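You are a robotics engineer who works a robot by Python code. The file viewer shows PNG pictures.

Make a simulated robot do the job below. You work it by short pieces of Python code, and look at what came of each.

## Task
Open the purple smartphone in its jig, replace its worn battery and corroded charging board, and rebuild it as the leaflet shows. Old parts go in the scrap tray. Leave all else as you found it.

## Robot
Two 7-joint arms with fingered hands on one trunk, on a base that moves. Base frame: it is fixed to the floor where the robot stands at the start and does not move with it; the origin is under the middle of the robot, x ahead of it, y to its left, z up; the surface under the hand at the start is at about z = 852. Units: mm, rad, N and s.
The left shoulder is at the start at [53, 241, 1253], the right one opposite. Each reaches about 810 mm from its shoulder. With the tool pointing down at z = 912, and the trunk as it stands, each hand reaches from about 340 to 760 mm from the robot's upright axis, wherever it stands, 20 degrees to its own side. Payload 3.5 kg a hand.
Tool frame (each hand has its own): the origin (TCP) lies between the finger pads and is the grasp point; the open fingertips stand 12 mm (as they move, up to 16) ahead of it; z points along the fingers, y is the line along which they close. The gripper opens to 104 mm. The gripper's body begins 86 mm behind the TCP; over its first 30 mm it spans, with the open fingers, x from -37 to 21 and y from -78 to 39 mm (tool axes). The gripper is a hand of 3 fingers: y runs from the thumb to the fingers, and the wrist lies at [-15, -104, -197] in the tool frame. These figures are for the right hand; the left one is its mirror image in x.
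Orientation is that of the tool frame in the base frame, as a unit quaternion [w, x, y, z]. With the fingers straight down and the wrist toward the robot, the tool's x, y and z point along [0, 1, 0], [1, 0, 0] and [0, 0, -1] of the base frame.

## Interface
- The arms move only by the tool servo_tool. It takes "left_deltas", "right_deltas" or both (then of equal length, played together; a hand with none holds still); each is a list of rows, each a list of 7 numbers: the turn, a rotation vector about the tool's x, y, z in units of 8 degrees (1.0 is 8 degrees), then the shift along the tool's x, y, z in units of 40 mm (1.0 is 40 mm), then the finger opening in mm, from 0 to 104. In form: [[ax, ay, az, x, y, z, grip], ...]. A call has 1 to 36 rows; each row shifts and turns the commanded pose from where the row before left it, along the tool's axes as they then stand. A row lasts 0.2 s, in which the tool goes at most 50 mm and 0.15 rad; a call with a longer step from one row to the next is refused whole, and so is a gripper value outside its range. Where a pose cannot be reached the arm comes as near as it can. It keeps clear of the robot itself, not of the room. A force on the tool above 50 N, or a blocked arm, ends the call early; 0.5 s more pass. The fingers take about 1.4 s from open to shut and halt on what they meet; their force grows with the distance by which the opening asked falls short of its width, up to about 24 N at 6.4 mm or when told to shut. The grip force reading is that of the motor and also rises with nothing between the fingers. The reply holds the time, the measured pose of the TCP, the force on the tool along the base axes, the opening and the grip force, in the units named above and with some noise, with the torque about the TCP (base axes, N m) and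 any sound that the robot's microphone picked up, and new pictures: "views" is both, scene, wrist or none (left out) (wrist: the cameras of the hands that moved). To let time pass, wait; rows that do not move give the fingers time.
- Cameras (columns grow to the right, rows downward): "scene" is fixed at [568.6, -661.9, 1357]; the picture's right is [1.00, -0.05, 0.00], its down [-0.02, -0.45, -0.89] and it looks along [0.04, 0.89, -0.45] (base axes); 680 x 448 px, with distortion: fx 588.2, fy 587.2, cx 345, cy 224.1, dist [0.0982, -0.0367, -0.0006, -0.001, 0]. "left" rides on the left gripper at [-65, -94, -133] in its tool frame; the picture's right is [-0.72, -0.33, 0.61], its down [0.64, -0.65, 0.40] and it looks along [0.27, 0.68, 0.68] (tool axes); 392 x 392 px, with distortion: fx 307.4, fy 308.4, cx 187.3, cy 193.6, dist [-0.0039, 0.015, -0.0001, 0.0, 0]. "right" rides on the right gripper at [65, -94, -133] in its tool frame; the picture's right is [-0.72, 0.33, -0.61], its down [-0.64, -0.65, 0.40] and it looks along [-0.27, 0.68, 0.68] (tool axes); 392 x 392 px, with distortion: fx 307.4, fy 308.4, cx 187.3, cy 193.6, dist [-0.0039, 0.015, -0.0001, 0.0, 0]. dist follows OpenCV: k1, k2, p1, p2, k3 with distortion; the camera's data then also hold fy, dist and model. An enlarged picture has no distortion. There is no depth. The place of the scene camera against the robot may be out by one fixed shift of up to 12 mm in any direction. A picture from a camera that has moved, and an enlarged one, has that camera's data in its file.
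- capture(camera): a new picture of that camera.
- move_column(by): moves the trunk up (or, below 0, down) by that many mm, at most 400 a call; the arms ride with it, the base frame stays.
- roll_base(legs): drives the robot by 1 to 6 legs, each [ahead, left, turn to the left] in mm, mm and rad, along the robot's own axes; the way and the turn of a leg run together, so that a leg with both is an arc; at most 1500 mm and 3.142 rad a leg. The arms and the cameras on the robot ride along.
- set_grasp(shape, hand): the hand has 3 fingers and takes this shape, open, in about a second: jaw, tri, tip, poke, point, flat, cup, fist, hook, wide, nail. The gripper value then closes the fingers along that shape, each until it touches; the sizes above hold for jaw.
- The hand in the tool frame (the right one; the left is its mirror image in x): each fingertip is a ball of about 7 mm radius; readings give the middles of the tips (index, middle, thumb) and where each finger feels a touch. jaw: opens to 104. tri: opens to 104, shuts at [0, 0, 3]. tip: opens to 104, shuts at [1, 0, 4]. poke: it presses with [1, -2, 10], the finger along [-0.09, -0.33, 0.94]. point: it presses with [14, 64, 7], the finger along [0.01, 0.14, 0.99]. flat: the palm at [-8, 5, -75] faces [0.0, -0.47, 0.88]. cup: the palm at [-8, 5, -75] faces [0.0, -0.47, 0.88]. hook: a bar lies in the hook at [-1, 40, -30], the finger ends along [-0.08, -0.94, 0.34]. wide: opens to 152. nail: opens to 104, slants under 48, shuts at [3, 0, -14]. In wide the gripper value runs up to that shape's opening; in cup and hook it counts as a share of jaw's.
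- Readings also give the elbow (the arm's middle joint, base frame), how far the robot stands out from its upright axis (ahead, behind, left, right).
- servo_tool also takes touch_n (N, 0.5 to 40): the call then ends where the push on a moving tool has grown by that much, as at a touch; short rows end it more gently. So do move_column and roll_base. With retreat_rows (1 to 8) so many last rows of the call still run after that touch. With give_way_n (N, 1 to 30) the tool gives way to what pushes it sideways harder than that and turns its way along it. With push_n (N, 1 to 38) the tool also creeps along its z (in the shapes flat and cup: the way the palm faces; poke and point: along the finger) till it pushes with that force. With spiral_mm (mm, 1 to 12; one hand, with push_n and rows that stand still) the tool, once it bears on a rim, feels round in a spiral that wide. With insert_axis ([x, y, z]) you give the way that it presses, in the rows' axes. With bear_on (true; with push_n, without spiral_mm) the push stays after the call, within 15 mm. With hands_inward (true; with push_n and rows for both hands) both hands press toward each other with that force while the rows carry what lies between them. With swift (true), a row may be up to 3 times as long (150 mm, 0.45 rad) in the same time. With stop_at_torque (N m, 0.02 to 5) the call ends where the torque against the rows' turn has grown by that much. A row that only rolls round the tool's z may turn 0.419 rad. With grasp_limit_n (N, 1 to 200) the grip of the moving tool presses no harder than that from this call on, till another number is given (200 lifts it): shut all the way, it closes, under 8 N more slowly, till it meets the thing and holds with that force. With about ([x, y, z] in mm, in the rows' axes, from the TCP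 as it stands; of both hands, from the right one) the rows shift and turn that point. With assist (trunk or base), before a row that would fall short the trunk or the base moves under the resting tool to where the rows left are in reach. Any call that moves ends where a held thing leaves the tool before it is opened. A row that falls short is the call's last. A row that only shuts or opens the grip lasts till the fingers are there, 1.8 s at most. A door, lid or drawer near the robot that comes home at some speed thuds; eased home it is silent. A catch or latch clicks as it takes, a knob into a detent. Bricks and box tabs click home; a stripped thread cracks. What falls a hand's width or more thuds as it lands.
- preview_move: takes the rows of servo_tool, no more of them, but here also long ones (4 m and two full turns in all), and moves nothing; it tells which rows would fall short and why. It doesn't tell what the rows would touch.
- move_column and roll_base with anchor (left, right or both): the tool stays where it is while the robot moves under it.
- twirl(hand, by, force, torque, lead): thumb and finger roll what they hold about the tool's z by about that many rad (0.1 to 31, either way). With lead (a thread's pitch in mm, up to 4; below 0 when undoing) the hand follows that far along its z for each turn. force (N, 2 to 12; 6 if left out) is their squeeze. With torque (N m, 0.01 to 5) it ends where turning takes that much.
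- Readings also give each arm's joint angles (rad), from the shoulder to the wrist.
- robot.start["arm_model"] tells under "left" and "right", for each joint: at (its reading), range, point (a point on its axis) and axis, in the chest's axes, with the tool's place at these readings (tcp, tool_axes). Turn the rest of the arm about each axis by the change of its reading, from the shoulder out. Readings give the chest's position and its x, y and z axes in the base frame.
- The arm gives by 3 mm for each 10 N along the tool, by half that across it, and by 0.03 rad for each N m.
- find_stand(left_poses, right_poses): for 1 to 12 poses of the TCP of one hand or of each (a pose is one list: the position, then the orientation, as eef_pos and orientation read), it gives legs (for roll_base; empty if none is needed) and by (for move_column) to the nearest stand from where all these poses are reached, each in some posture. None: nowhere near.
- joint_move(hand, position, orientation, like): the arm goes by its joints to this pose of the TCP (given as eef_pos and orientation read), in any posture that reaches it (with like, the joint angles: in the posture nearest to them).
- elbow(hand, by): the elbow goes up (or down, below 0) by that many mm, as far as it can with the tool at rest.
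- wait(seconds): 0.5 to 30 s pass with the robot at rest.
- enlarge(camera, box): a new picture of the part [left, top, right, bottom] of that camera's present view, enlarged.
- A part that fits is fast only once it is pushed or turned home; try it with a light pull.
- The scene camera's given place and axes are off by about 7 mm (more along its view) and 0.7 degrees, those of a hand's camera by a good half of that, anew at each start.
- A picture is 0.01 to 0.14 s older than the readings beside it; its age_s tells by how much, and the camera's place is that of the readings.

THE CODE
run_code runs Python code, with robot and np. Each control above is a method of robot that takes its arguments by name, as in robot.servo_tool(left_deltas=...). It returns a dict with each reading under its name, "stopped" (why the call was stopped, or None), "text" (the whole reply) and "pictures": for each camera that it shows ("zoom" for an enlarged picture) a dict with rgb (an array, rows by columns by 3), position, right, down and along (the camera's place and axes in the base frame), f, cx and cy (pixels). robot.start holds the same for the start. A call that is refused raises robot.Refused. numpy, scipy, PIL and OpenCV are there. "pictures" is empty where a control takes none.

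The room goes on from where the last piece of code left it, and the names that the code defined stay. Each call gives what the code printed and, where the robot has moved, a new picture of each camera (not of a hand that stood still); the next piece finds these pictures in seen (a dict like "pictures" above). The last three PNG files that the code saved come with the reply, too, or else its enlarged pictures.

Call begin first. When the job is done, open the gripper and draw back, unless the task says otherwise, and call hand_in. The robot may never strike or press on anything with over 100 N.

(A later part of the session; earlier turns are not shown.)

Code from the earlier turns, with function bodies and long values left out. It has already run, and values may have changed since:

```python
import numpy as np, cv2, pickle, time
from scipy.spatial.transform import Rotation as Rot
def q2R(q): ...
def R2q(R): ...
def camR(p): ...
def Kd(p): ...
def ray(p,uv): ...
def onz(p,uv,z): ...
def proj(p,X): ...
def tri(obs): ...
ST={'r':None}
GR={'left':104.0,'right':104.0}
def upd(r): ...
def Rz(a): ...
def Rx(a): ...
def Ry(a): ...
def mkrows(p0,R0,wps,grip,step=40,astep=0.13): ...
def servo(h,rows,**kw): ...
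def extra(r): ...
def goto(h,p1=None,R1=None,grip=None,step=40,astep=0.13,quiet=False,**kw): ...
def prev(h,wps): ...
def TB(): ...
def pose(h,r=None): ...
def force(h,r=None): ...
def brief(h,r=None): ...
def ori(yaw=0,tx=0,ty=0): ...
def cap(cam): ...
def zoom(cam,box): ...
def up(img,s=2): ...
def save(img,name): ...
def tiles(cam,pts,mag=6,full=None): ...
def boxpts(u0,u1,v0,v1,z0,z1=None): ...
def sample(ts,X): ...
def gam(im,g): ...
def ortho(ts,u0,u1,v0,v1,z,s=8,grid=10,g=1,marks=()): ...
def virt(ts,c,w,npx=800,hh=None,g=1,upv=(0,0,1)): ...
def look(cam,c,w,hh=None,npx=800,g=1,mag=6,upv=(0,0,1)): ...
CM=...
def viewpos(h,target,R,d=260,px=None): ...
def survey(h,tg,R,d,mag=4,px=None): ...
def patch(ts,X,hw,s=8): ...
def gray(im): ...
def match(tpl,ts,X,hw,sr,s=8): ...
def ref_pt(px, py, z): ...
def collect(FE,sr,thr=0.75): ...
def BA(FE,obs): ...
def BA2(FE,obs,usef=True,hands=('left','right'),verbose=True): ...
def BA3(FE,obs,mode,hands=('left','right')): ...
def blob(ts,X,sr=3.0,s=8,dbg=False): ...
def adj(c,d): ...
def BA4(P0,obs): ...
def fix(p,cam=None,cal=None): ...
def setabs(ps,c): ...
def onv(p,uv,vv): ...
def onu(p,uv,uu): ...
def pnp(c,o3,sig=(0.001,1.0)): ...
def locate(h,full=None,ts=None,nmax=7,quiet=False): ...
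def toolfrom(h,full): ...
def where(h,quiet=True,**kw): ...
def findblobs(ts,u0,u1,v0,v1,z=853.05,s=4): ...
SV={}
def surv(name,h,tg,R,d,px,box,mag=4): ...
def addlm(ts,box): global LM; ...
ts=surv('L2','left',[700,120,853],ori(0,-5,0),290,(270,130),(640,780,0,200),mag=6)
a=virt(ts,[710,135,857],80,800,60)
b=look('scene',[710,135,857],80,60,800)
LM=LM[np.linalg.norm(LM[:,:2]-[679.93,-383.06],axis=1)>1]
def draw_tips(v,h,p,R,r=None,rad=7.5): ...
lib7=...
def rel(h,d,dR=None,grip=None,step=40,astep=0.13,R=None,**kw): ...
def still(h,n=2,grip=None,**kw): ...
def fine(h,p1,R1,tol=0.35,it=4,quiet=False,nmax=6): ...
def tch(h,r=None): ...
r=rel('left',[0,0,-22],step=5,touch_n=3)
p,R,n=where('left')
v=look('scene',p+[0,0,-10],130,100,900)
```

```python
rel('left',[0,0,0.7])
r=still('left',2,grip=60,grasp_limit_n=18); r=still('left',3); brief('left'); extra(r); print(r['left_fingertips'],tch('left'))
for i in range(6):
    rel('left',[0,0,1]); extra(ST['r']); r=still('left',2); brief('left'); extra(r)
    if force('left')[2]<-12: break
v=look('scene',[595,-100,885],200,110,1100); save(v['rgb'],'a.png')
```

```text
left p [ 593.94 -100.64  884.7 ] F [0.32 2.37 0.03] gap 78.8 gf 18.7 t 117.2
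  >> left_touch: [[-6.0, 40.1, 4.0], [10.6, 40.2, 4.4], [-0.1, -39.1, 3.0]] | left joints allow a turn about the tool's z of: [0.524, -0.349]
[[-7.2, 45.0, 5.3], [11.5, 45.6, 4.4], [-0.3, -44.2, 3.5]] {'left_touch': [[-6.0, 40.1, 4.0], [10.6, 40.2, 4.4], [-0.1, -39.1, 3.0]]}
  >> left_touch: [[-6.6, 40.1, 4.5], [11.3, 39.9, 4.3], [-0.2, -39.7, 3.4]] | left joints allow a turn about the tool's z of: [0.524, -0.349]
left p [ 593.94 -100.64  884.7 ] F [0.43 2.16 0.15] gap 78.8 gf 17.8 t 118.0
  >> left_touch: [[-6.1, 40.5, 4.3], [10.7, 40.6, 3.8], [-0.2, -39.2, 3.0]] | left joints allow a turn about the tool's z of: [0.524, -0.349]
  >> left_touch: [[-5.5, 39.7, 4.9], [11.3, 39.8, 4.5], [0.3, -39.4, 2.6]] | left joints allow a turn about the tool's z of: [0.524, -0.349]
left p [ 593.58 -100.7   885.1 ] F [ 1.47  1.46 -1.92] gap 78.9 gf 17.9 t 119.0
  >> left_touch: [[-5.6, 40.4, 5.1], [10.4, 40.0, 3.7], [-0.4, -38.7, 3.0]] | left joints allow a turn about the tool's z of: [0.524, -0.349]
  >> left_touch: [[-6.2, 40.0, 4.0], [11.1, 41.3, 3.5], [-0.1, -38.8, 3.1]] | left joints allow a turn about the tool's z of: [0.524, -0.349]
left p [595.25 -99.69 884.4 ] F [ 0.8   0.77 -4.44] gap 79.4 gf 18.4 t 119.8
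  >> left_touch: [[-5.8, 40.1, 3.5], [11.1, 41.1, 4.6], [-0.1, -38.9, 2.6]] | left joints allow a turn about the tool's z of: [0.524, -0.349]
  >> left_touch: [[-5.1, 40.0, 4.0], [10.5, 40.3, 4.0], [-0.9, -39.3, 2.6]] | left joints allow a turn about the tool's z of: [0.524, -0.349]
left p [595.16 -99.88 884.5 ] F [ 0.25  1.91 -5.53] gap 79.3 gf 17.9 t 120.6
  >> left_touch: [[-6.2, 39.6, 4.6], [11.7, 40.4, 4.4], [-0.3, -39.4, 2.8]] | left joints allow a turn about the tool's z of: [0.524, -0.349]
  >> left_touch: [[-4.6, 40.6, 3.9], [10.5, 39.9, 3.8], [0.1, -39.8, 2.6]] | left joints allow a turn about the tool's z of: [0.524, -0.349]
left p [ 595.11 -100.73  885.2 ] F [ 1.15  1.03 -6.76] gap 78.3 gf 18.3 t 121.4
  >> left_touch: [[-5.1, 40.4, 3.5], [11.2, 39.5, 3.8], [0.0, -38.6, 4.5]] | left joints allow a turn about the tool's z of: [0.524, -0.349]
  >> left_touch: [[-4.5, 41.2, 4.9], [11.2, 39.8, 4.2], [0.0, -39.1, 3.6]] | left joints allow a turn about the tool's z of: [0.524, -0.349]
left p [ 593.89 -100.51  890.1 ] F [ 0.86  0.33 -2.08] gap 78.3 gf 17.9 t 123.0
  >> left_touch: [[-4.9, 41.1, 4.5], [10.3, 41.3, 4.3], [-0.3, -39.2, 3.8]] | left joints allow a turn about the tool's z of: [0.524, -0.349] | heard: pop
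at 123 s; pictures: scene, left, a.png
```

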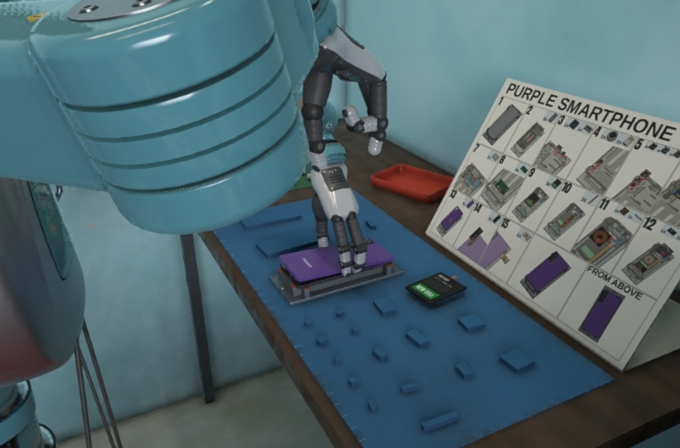

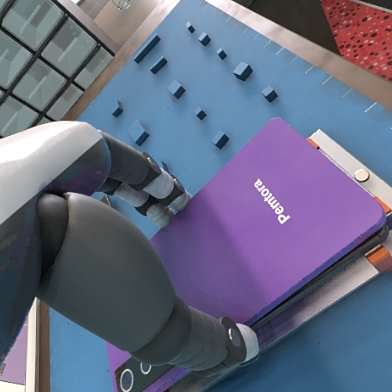

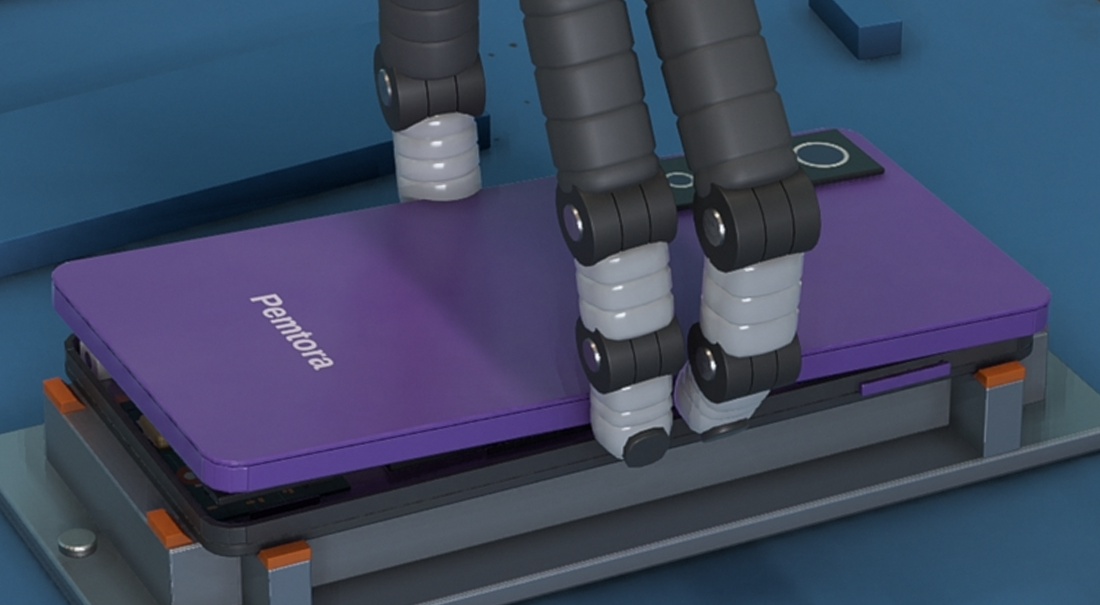

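```python
def extra(r):
    import re
    ls=[l for l in r['text'].split('\n') if not re.match(r'^(time_s|(left|right)_(eef_pos|orientation|ft_force|moment|finger_gap|finger_force|shape|fingertips|joint angles|elbow|mean force|touch)|trunk travel|robot x|stands out|chest |(left|right) joints allow)',l)]
    if ls: print('  >>',' | '.join(ls))
for i in range(5):
    rel('left',[0,0,1.5]); extra(ST['r']); r=still('left',2); brief('left'); extra(r)
    if force('left')[2]<-8: break
v=look('scene',[595,-100,885],200,110,1100); save(v['rgb'],'a.png')
```

```text
left p [ 593.42 -101.06  890.3 ] F [ 2.68 -1.07 -0.78] gap 78.3 gf 17.8 t 123.9
left p [ 595.31 -100.27  892.5 ] F [ 1.85  0.62 -0.63] gap 78.3 gf 18.0 t 125.0
left p [594.56 -99.27 894.6 ] F [ 1.86  0.18 -0.7 ] gap 78.3 gf 17.8 t 126.0
left p [594.86 -99.08 895.8 ] F [ 1.89  1.17 -0.61] gap 78.2 gf 17.5 t 127.1
left p [593.98 -99.34 896.6 ] F [ 2.68  1.37 -0.96] gap 78.3 gf 18.6 t 128.1
at 128 s; pictures: scene, left, a.png
```

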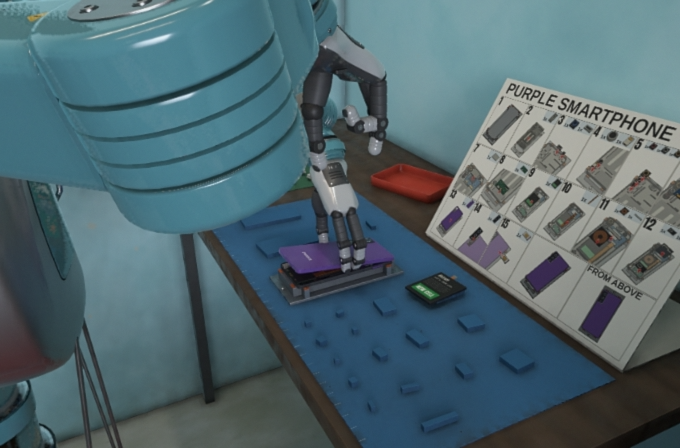

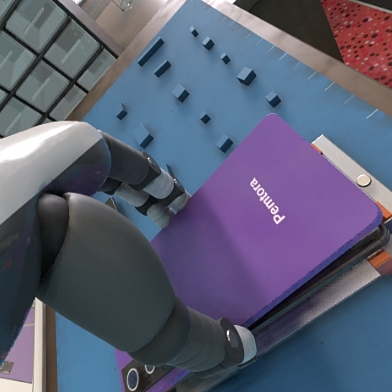

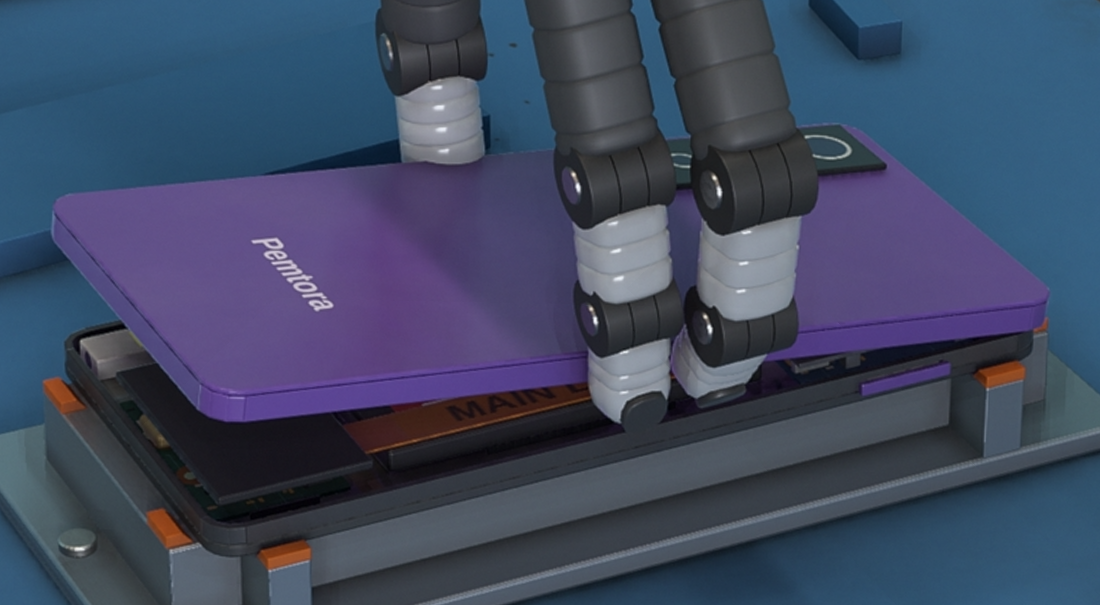

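```python
for d in ([1,0,0],[1,0,0.5],[0,0,1.5],[0,0,2]):
    rel('left',d); extra(ST['r']); r=still('left',3); brief('left'); extra(r)
v=look('scene',[595,-100,885],200,110,1100); save(v['rgb'],'a.png')
```

```text
left p [595.7 -99.9 897. ] F [ 2.5   1.44 -1.29] gap 78.1 gf 17.9 t 129.4
left p [ 594.78 -101.46  897.  ] F [ 0.04  0.04 -0.38] gap 78.2 gf 17.6 t 131.0
left p [ 596.2  -100.02  899.1 ] F [ 0.13 -0.04 -0.07] gap 78.9 gf 17.7 t 132.2
left p [ 595.31 -100.27  900.4 ] F [-0.02 -0.12 -0.08] gap 78.9 gf 18.2 t 133.4
at 133 s; pictures: scene, left, a.png
```

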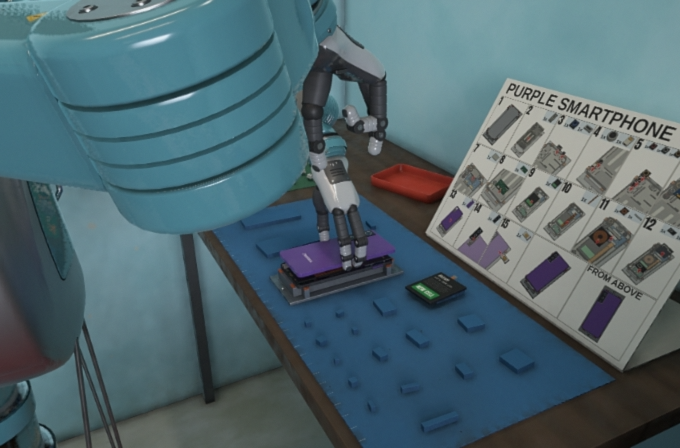

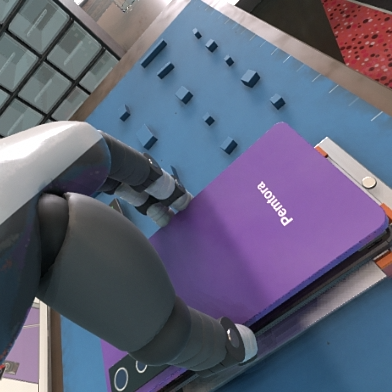

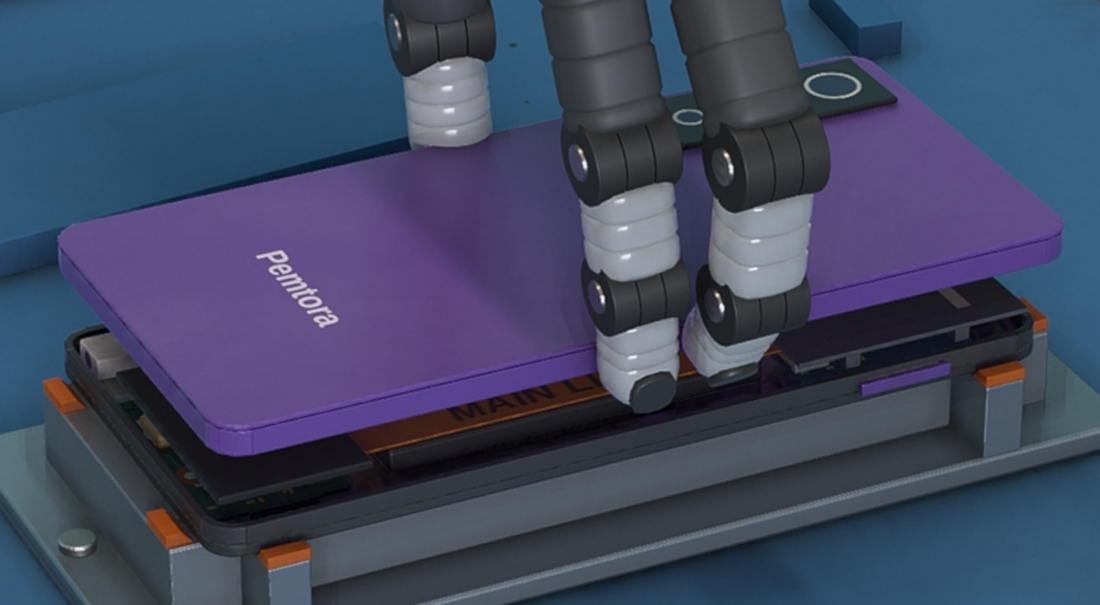

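```python
rel('left',[0,0,25],step=10); rel('left',[-20,134,0],step=20); rel('left',[0,0,-45],step=15); brief('left')
p,R,n=where('left',quiet=False); print(p)
r=rel('left',[0,0,-22],step=2,touch_n=2.0); brief('left'); extra(r)
r=still('left',2); brief('left'); print(tch('left'))
p,R,n=where('left',quiet=False); print(p)
v=look('scene',[575,33,865],200,110,1100); save(v['rgb'],'a.png')
```

```text
left p [574.88  33.56 881.3 ] F [0.  0.  0.3] gap 78.9 gf 18.2 t 137.3
locate left n 4 d [-0.22  0.22 -0.75] rot [ 0.05 -0.01 -0.03] res 0.03
[574.1   32.81 881.59]
STOPPED: stopped in row 11 (left hand): the force on the tool changed by as much as was asked; the commanded pose now lies on the row's line, as far along as the tool got
left p [575.02  33.39 863.8 ] F [ 0.36 -0.16  0.5 ] gap 78.9 gf 17.9 t 140.0
  >> stopped in row 11 (left hand): the force on the tool changed by as much as was asked; the commanded pose now lies on the row's line, as far along as the tool got
left p [575.02  33.39 863.9 ] F [-0.13  0.04  0.29] gap 78.9 gf 18.0 t 140.8
{'left_touch': [[-6.3, 40.9, 4.5], [10.9, 40.7, 4.1], [0.3, -39.3, 3.1]]}
locate left n 7 d [-1.4  -0.54 -0.35] rot [ 0.01 -0.06 -0.04] res 1.4
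[574.28  33.   863.96]
at 141 s; pictures: scene, left, a.png
```

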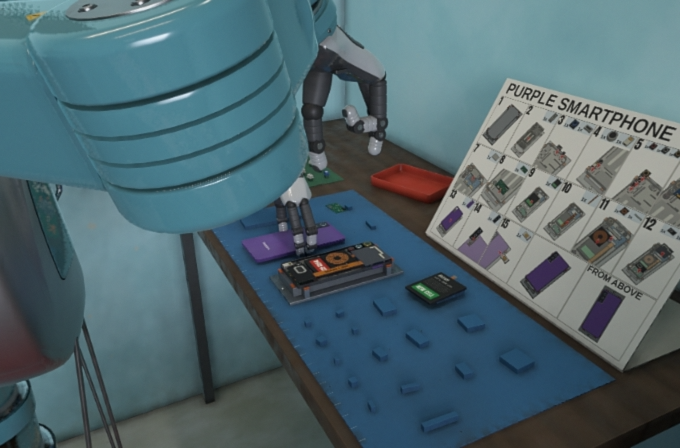

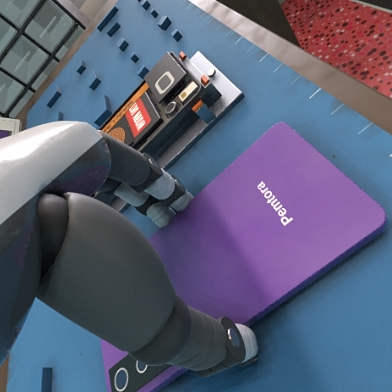

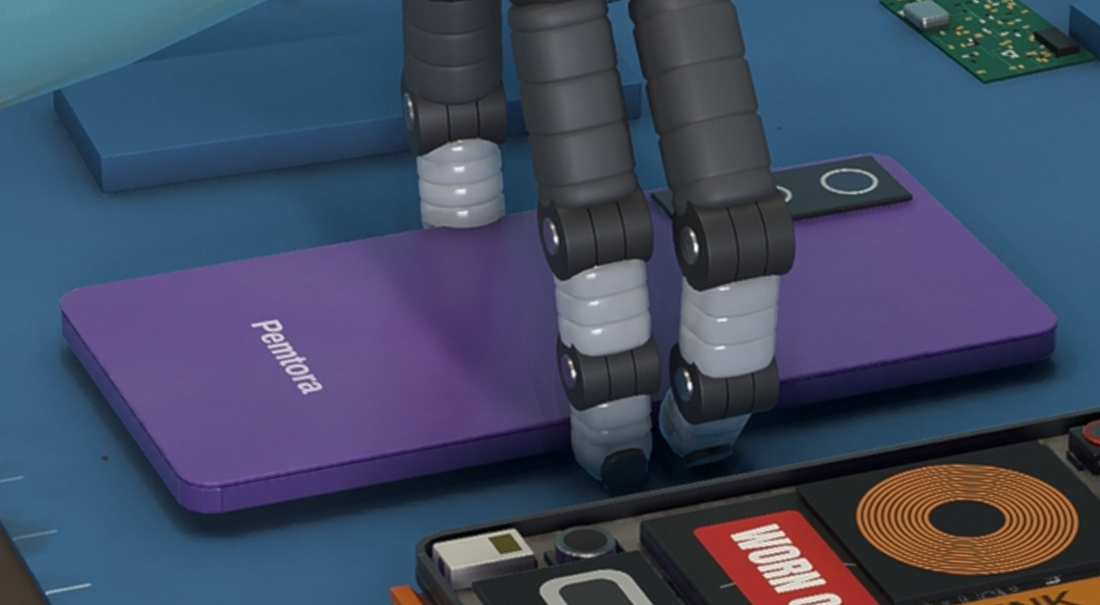

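```python
r=still('left',2,grip=84); extra(r); r=still('left',2,grip=94); extra(r)
rel('left',[0,0,80],step=15); extra(ST['r'])
upd(robot.set_grasp(shape='tip',hand='left')); GR['left']=104.; still('left',1,grip=60)
PB=(500,690,-150,-52)
def surv(name,h,tg,R,d,px,box=PB,mag=6,z=(870,885)):
    goto(h,viewpos(h,tg,R,d,px),R,quiet=True); extra(ST['r']); upd(robot.wait(seconds=0.5))
    full=cap(h); ts=tiles(h,boxpts(*box,*z),mag,full); locate(h,full); setabs(ts,full); SV[name]=dict(full=full,ts=ts); print('cam',full['position']); return ts
ts=surv('P1','left',[595,-100,880],ori(-35,28,-8),260,(255,170))
save(ortho(ts,590,685,-145,-55,882,s=11,grid=5,g=0.7),'a.png'); save(ortho(ts,505,600,-145,-55,882,s=11,grid=5,g=0.7),'b.png')
```

```text
locate left n 7 d [-0.35 -0.19  0.03] rot [-0.14 -0.01 -0.03] res 0.06
cam [ 561.31  -60.04 1128.76]
at 150 s; pictures: scene, left, a.png, b.png
```

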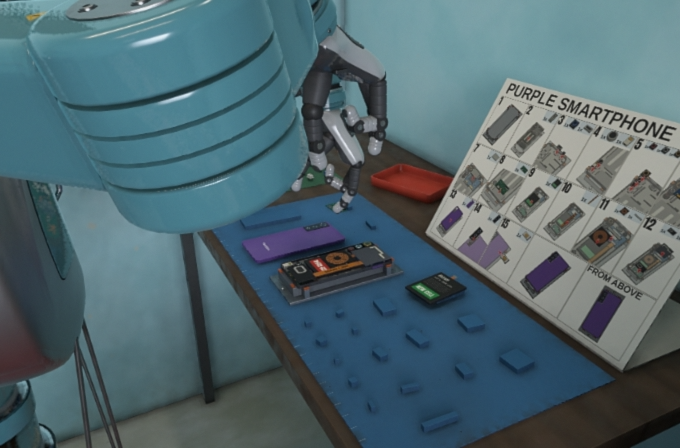

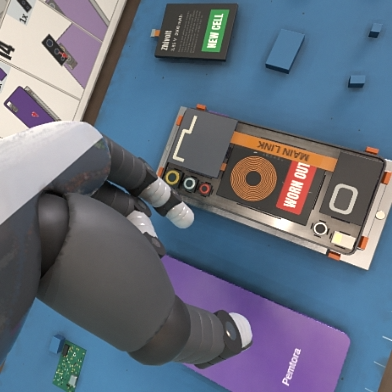

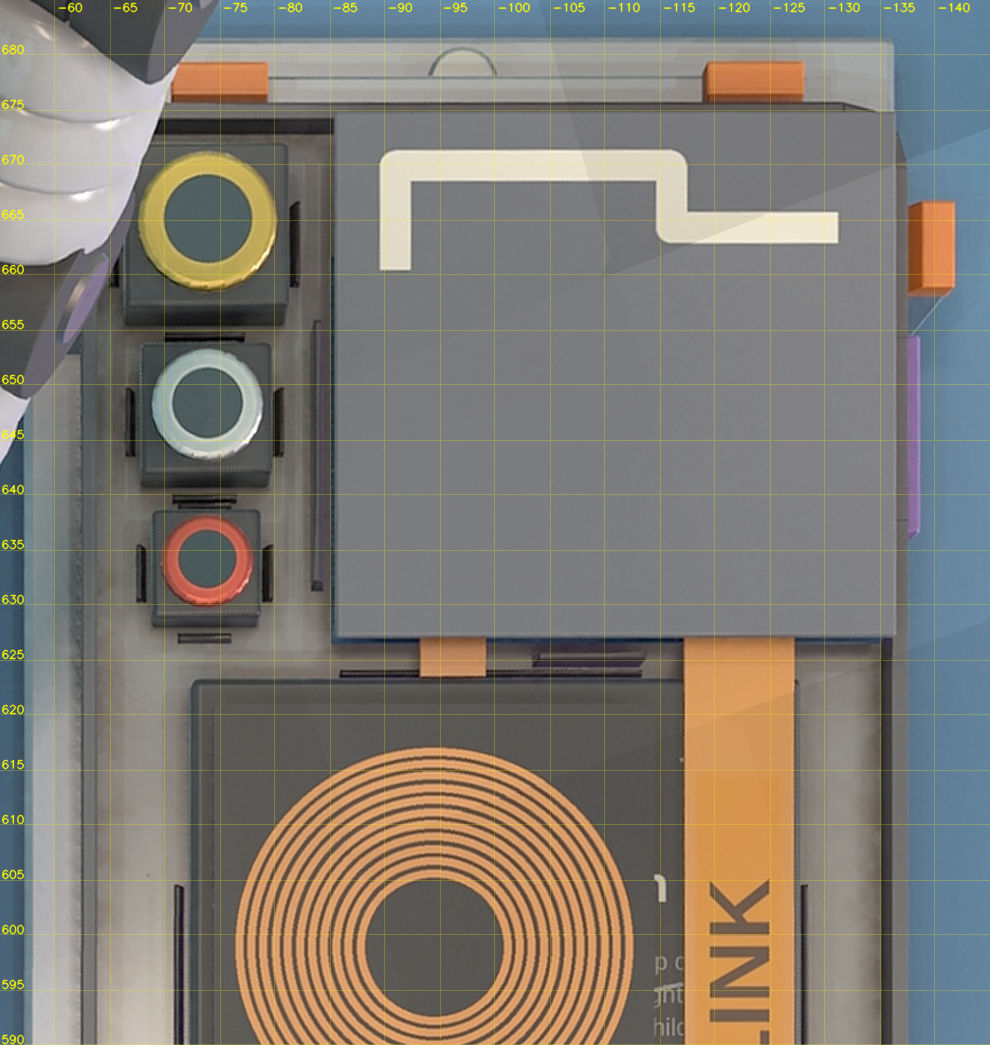

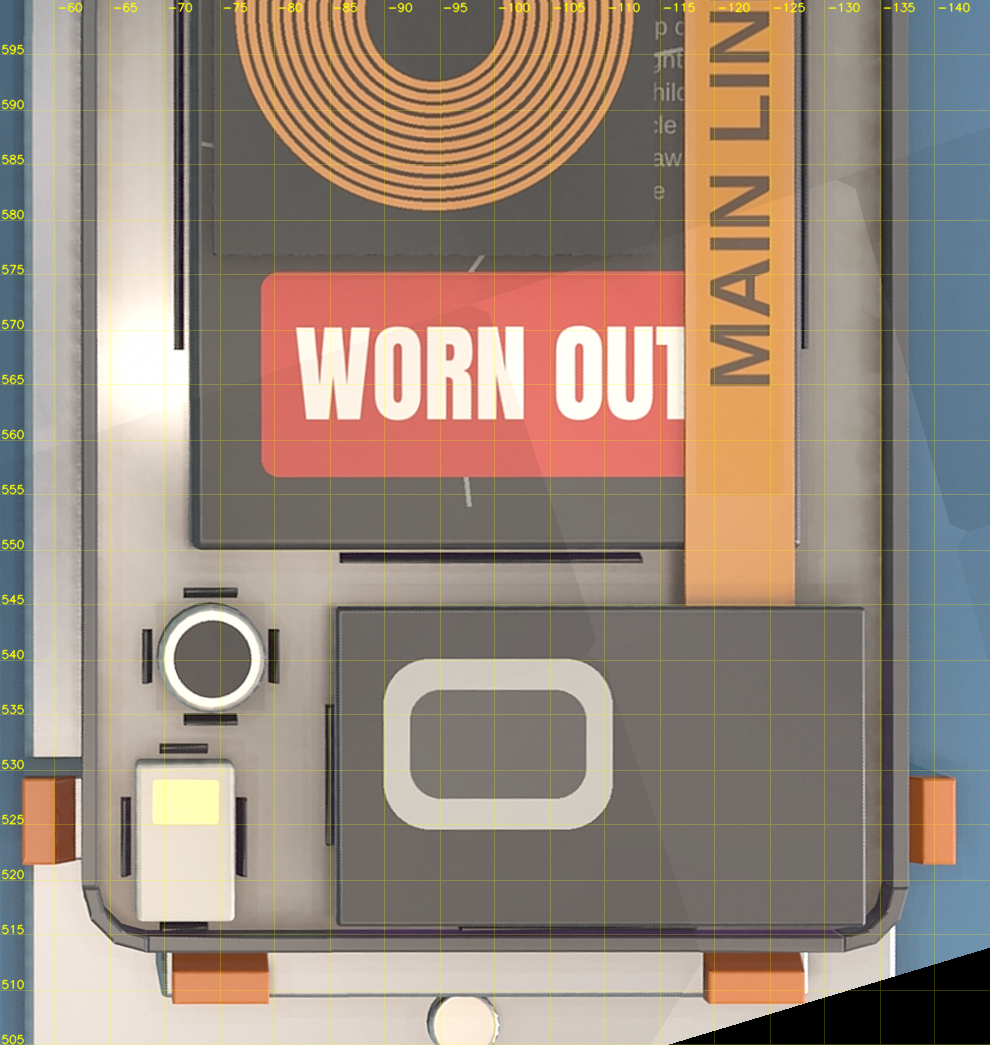

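```python
ts=surv('P2','left',[595,-100,880],ori(-90,-8,0),260,(230,110))
a=virt(ts,[637,-100,880],100,1200,60,g=0.7); b=virt(ts,[552,-100,880],100,1200,60,g=0.7)
save(np.vstack([a['rgb'],b['rgb']]),'a.png')
ts=surv('P3','left',[580,-100,880],ori(10,-8,0),280,(230,110))
c=virt(ts,[645,-100,880],90,1100,55,g=0.7); d=virt(ts,[540,-100,880],90,1100,55,g=0.7)
save(np.vstack([c['rgb'],d['rgb']]),'b.png')
goto('left',[520,120,1000],ori(-20))
e=look('scene',[640,-100,880],110,55,1200,g=0.6); f=look('scene',[550,-100,880],110,55,1200,g=0.6)
save(np.vstack([e['rgb'],f['rgb']]),'c.png')
```

```text
locate left n 6 d [-1.01 -0.82  0.59] rot [ 0.03 -0.06 -0.02] res 0.05
cam [ 596.04  114.9  1011.73]
locate left n 3 d [1.55 0.38 0.86] rot [ 0.03 -0.02 -0.04] res 0.01
cam [ 348.95 -136.15 1023.52]
left err [1.39 0.55 0.4 ] rot [-0.11 -0.04  0.11]
at 158 s; pictures: scene, left, a.png, b.png, c.png
```

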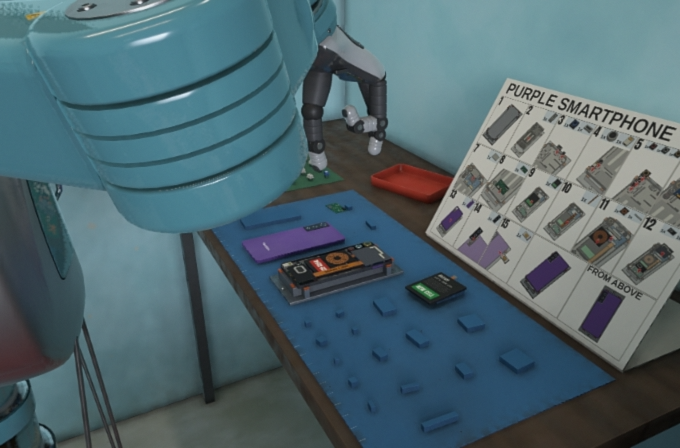

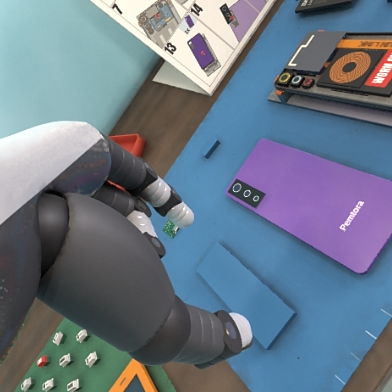

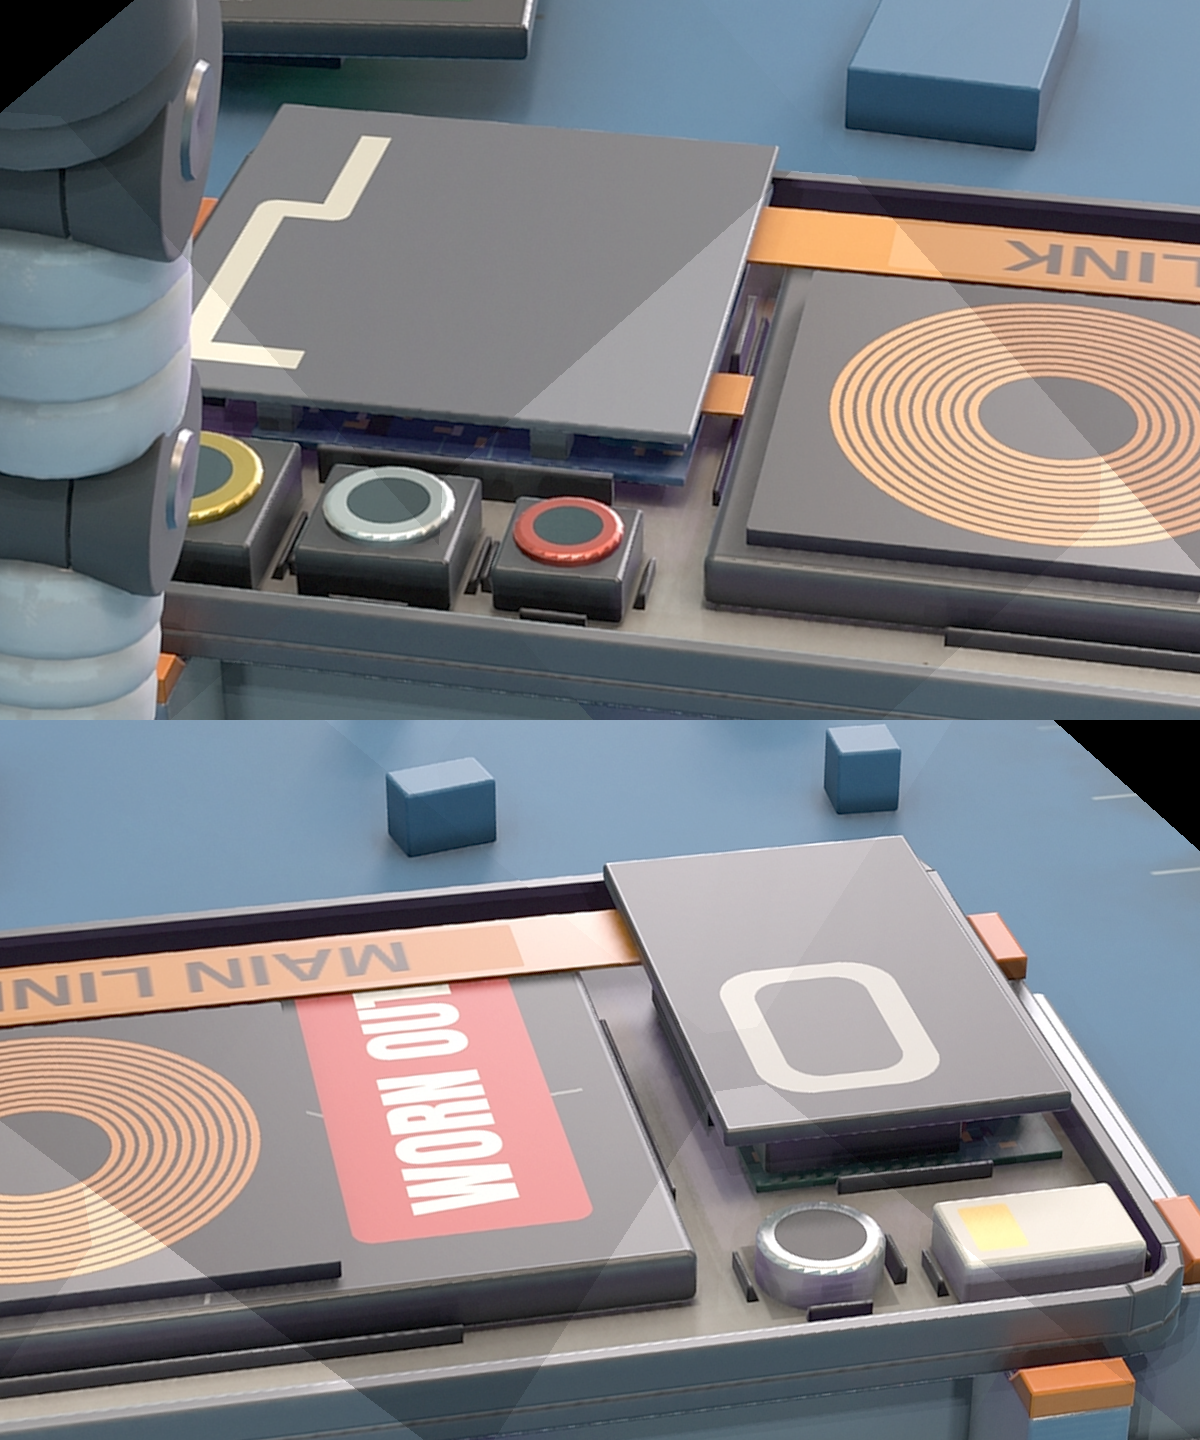

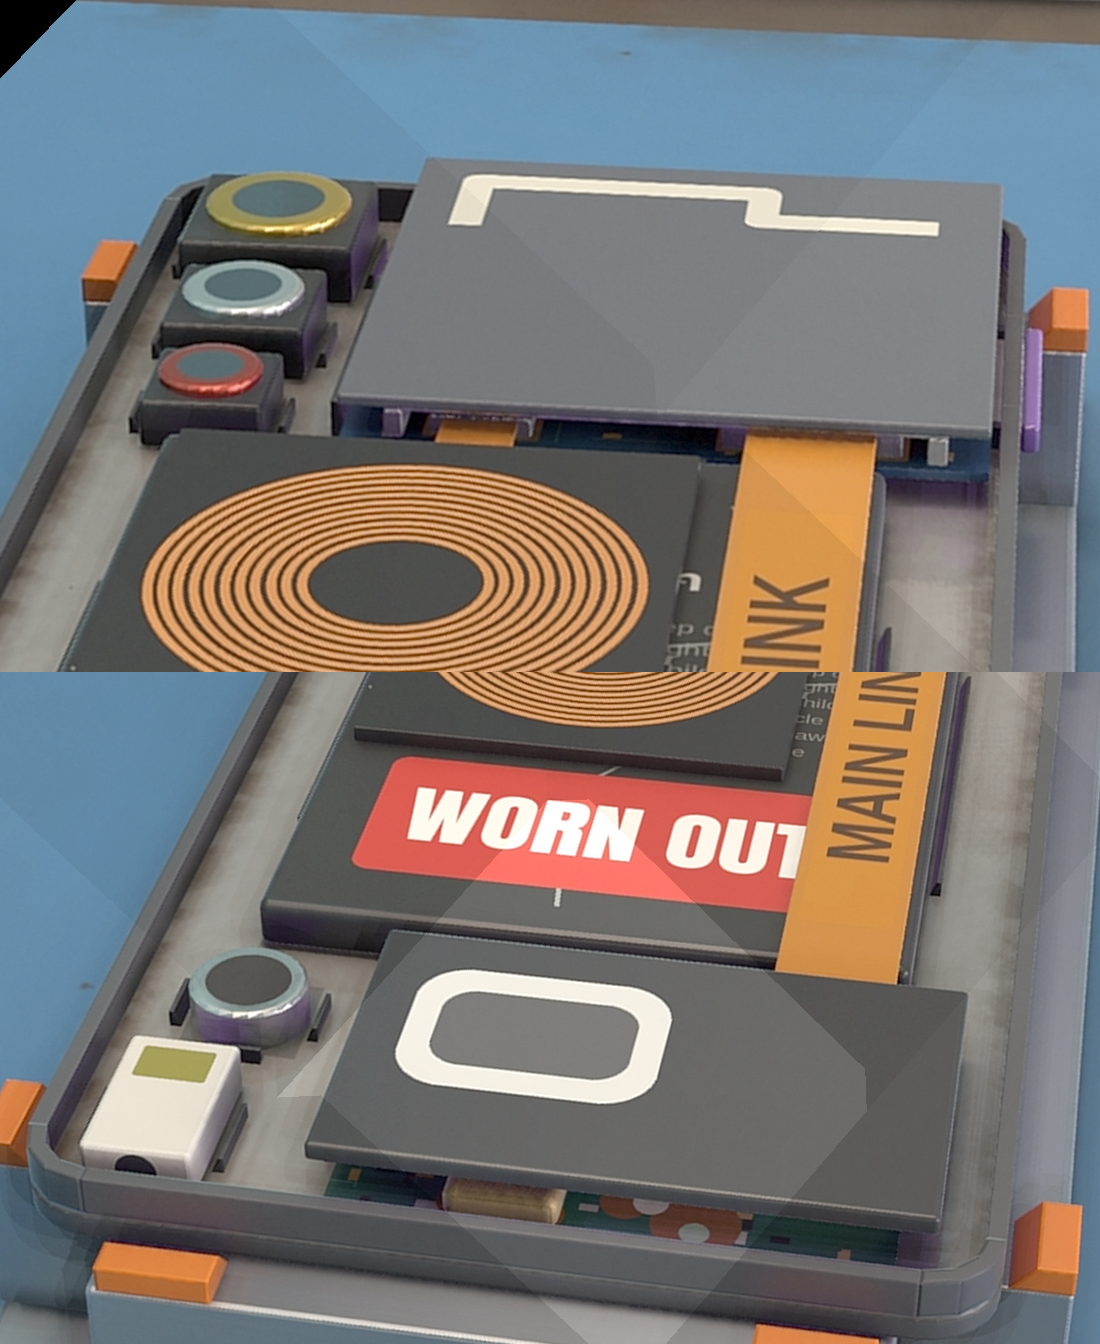

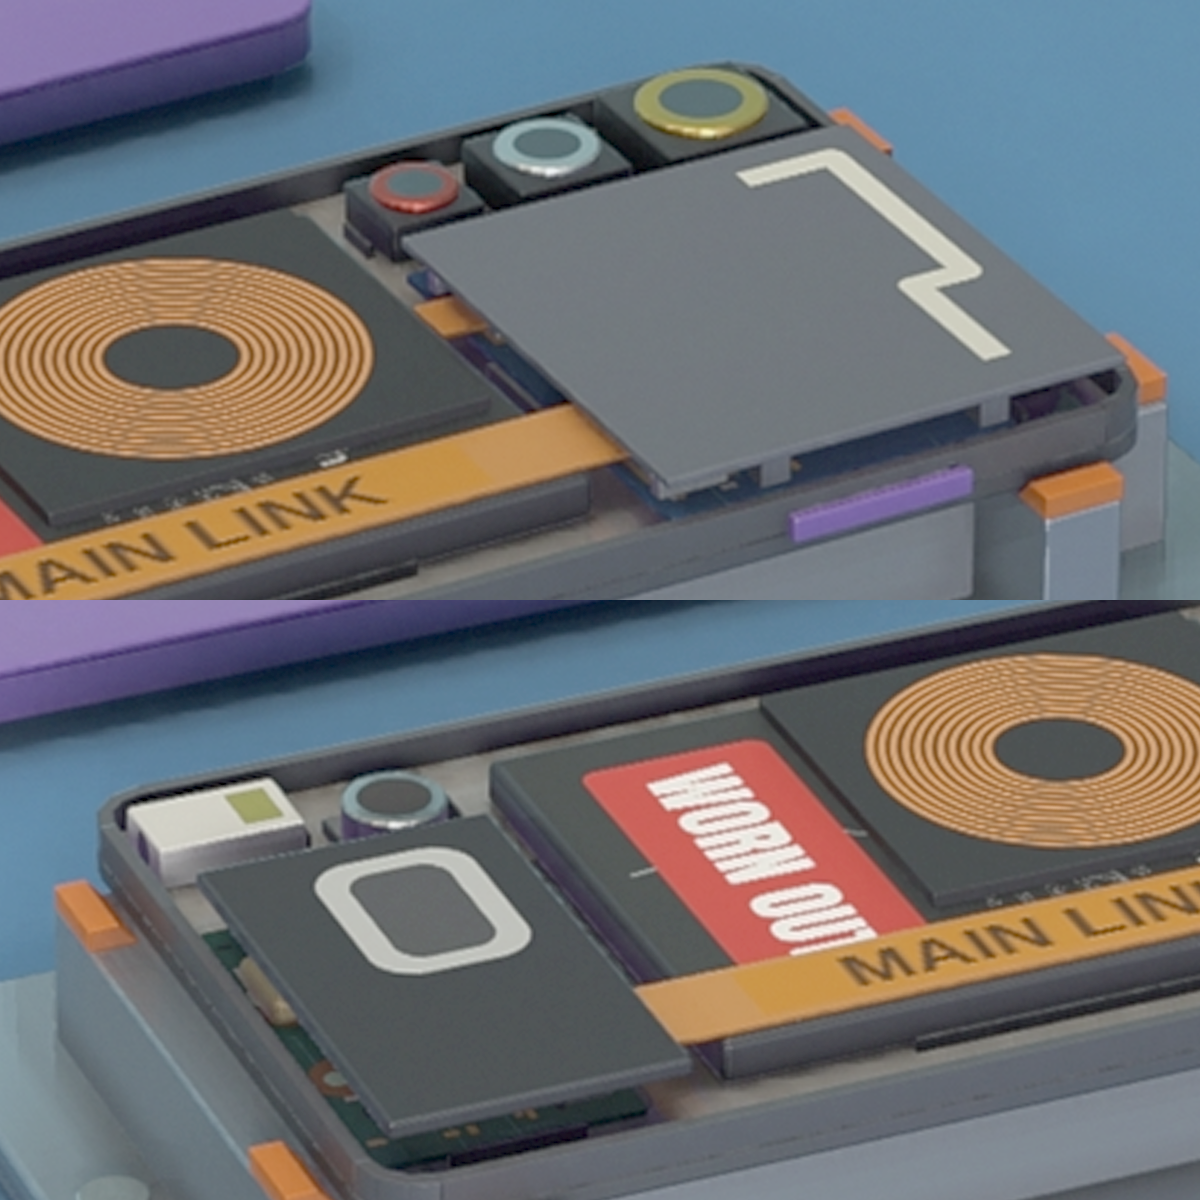

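```python
VV=dict(a=(a,0),b=(b,720),c=(c,0),d=(d,672),e=(e,0),f=(f,600))
def T(name,**k):
    X,res=tri([(VV[n][0],(uv[0],uv[1]-VV[n][1])) for n,uv in k.items()]); print('%-18s'%name,X,res); return X
T('ant NL top',a=(688,434),c=(331,396),e=(403,237))
T('ant NL bot',a=(688,443),c=(331,403))
T('ant NR top',a=(778,146),c=(993,429),e=(669,477))
T('ant FR top',a=(283,104),c=(1002,184),e=(1124,355))
T('ant FL top',c=(427,158),e=(848,125))
T('spk FL top',b=(724,1132),d=(389,930),f=(491,813))
T('spk FR top',b=(604,864),d=(967,993),f=(690,1061))
T('spk NR top',b=(905,837),d=(938,1220),f=(388,1121))
T('spk NL top',b=(1070,1093),d=(305,1143),f=(197,873))
T('spk NL bot',b=(1070,1109),d=(305,1158))
T('coil NL top',b=(341,1262),d=(355,727),f=(762,700))
T('coil NL bot',b=(341,1277),d=(355,739))
T('coil FL top',a=(748,530),c=(180,432))
T('coil FR top',a=(812,272),c=(700,458),e=(489,400))
T('coil NR top',d=(783,768),f=(932,893))
T('bat NL top',b=(694,1254),d=(262,900),f=(492,768))
T('bat NL bot',b=(696,1298),d=(263,943))
T('bat FL bot',a=(705,601),b=(-355,1396)) if False else None
T('jack NL..',b=(1108,1184),d=(187,1166),f=(150,836))
T('brd NL',b=(1061,1152),d=(325,1196))
T('flex R@spk',b=(612,911),f=(676,1043))
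T('red ring',a=(568,526),c=(211,367),e=(415,183))
T('white ring',a=(388,497),c=(243,285),e=(546,143))
T('yel ring',c=(278,199),e=(701,98))
T('vib',b=(819,1237),d=(249,978),f=(394,797))
P1=SV['P1']['full']
print('flex edges',onv(b,[(300,995),(300,932)],-117.3),onv(b,[(300,932)],-127.3))
print('wall top outer left',onv(a,[(800,650),(800,640),(800,690),(800,712)],-62.6),'right',onv(f,[(800,1110-600),(800,1097-600)],-138.6))
```

```text
ant NL top         [627.19 -85.25 882.73] [0.26 0.37 0.21]
ant NL bot         [627.02 -85.12 882.07] [0.2 0.2]
ant NR top         [ 627.2  -136.25  882.84] [0.16 0.21 0.31]
ant FR top         [ 674.34 -136.04  882.73] [0.05 0.05 0.05]
ant FL top         [674.49 -85.48 882.5 ] [0.01 0.01]
spk FL top         [544.95 -85.59 882.64] [0.14 0.19 0.21]
spk FR top         [ 544.68 -133.47  882.65] [0.04 0.01 0.04]
spk NR top         [ 515.89 -133.28  882.85] [0.17 0.21 0.24]
spk NL top         [516.02 -85.73 882.77] [0.01 0.05 0.04]
spk NL bot         [515.93 -85.67 881.29] [0.01 0.01]
coil NL top        [577.06 -74.7  882.01] [0.17 0.07 0.22]
coil NL bot        [576.96 -74.62 880.69] [0. 0.]
coil FL top        [620.72 -74.37 881.95] [0.09 0.09]
coil FR top        [ 621.   -114.46  881.94] [0.15 0.04 0.18]
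coil NR top        [ 576.79 -114.52  882.34] [0.09 0.09]
bat NL top         [550.28 -73.08 880.06] [0.12 0.27 0.3 ]
bat NL bot         [549.95 -72.91 876.08] [0.07 0.07]
jack NL..          [515.49 -75.95 880.44] [0.6  0.95 1.13]
brd NL             [516.35 -86.63 876.95] [0.42 0.42]
flex R@spk         [ 545.49 -127.58  880.96] [0.3 0.3]
red ring           [634.49 -73.94 880.93] [0.03 0.21 0.22]
white ring         [648.45 -73.94 881.71] [0.13 0.2  0.1 ]
yel ring           [665.17 -73.76 882.12] [0.14 0.14]
vib                [539.98 -74.45 879.52] [0.09 0.11 0.08]
flex edges [[ 579.07 -117.3   798.84]
 [ 578.66 -117.3   807.06]] [ 577.91 -127.3   798.24]
wall top outer left [[615.2  -62.6  880.2 ]
 [615.23 -62.6  881.09]
 [615.08 -62.6  876.63]
 [615.01 -62.6  874.64]] right [[ 553.08 -138.6   878.44]
 [ 553.07 -138.6   879.8 ]]
at 158 s; pictures: none, as the robot has not moved
```

```python
goto('left',[570,10,1060],ori(0)); upd(robot.set_grasp(shape='nail',hand='left')); GR['left']=104.; still('left',2,grip=46)
R=ori(75,-15,0); p=viewpos('right',[570,10,1070],R,230,(130,60)); print(p, p+R@CM['right'][0]); prev('right',[(p,R)])
```

```text
left err [-1.94 -0.47 -0.7 ] rot [0.13 0.22 0.3 ]
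[ 638.08 -101.1  1042.3 ] [ 542.89 -205.23 1146.44]
every row is in reach
right fingertips at the last pose, as now bent (base frame): [[616.0, 208.0, 1049.0], [634.0, 157.0, 1088.0], [628.0, 137.0, 1031.0]]
at 162 s; pictures: scene, left
```

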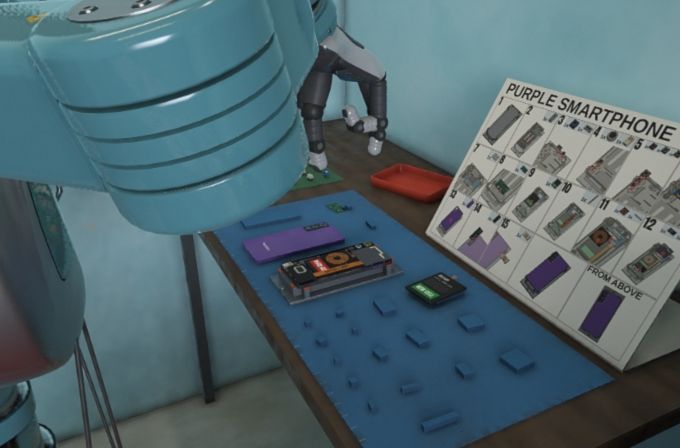

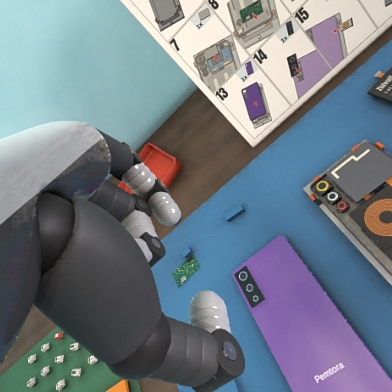

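```python
goto('left',[560,15,1060],Rx(-19)@ori(0))
goto('right',[600,-180,1090],ori(45,-8,0)); goto('right',p,R); upd(robot.wait(seconds=0.5))
pl,Rl,n=where('left',quiet=False); fr,n=locate('right'); print(pl, Rl.T@(fr['position']-pl))
def toolview(obs,p,R,y0=-65,y1=65,z0=-45,z1=15,x=0,s=10,full=None,g=0.8):
    full=full or cap(obs)
    ts=tiles(obs,[p+R@np.array([x,y,z]) for y in(y0,y1) for z in(z0,z1)],6,full)
    if obs!='scene': setabs(ts,full)
    ys=y0+(np.arange(int((y1-y0)*s))+.5)/s; zs=z0+(np.arange(int((z1-z0)*s))+.5)/s
    X=p+x*R[:,0]+ys[None,:,None]*R[:,1]+zs[:,None,None]*R[:,2]
    im=gam(sample(ts,X),g); ov=im.copy()
    for y in np.arange(np.ceil(y0/5)*5,y1,5): cv2.line(ov,(int((y-y0)*s),0),(int((y-y0)*s),im.shape[0]),(255,255,0),1)
    for z in np.arange(np.ceil(z0/5)*5,z1,5): cv2.line(ov,(0,int((z-z0)*s)),(im.shape[1],int((z-z0)*s)),(255,255,0),1)
    im=cv2.addWeighted(im,.75,ov,.25,0)
    for y in np.arange(np.ceil(y0/10)*10,y1,10): cv2.putText(im,'%g'%y,(int((y-y0)*s)+2,11),0,.4,(255,255,0),1,cv2.LINE_AA)
    for z in np.arange(np.ceil(z0/5)*5,z1,5): cv2.putText(im,'%g'%z,(1,int((z-z0)*s)-2),0,.4,(255,255,0),1,cv2.LINE_AA)
    return im
ims=[]
for g in (47,30,10):
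    r=still('left',2,grip=g); print(g,r['left_finger_gap'],r['left_fingertips'])
    ims.append(toolview('right',pl,Rl,z0=-33,z1=3,x=-2,full=fr))
save(np.vstack(ims),'a.png')
```

```text
left err [ 0.69  0.06 -0.5 ] rot [-0.03 -0.18  0.27]
right err [ 0.43 -0.41 -0.5 ] rot [ 0.14  0.12 -0.02]
right err [-2.02  1.37  2.4 ] rot [-0.15 -0.04  0.13]
locate left n 7 d [-0.13  0.12  0.48] rot [-0.08 -0.15 -0.05] res 0.08
locate right n 5 d [-0.42  0.9   1.28] rot [ 0.03 -0.01 -0.03] res 0.02
[ 560.45   14.83 1060.23] [-227.66  -16.05  -16.16]
47 46.3 [[-1.6, 30.3, -13.9], [9.6, -4.2, -46.8], [-0.4, -31.4, -14.8]]
30 30.1 [[-2.1, 21.9, -14.6], [9.6, -4.2, -46.8], [-1.8, -22.8, -14.7]]
10 9.3 [[-4.1, 11.9, -13.8], [9.6, -4.2, -46.8], [-3.5, -13.2, -15.6]]
at 170 s; pictures: scene, right, left, a.png
```

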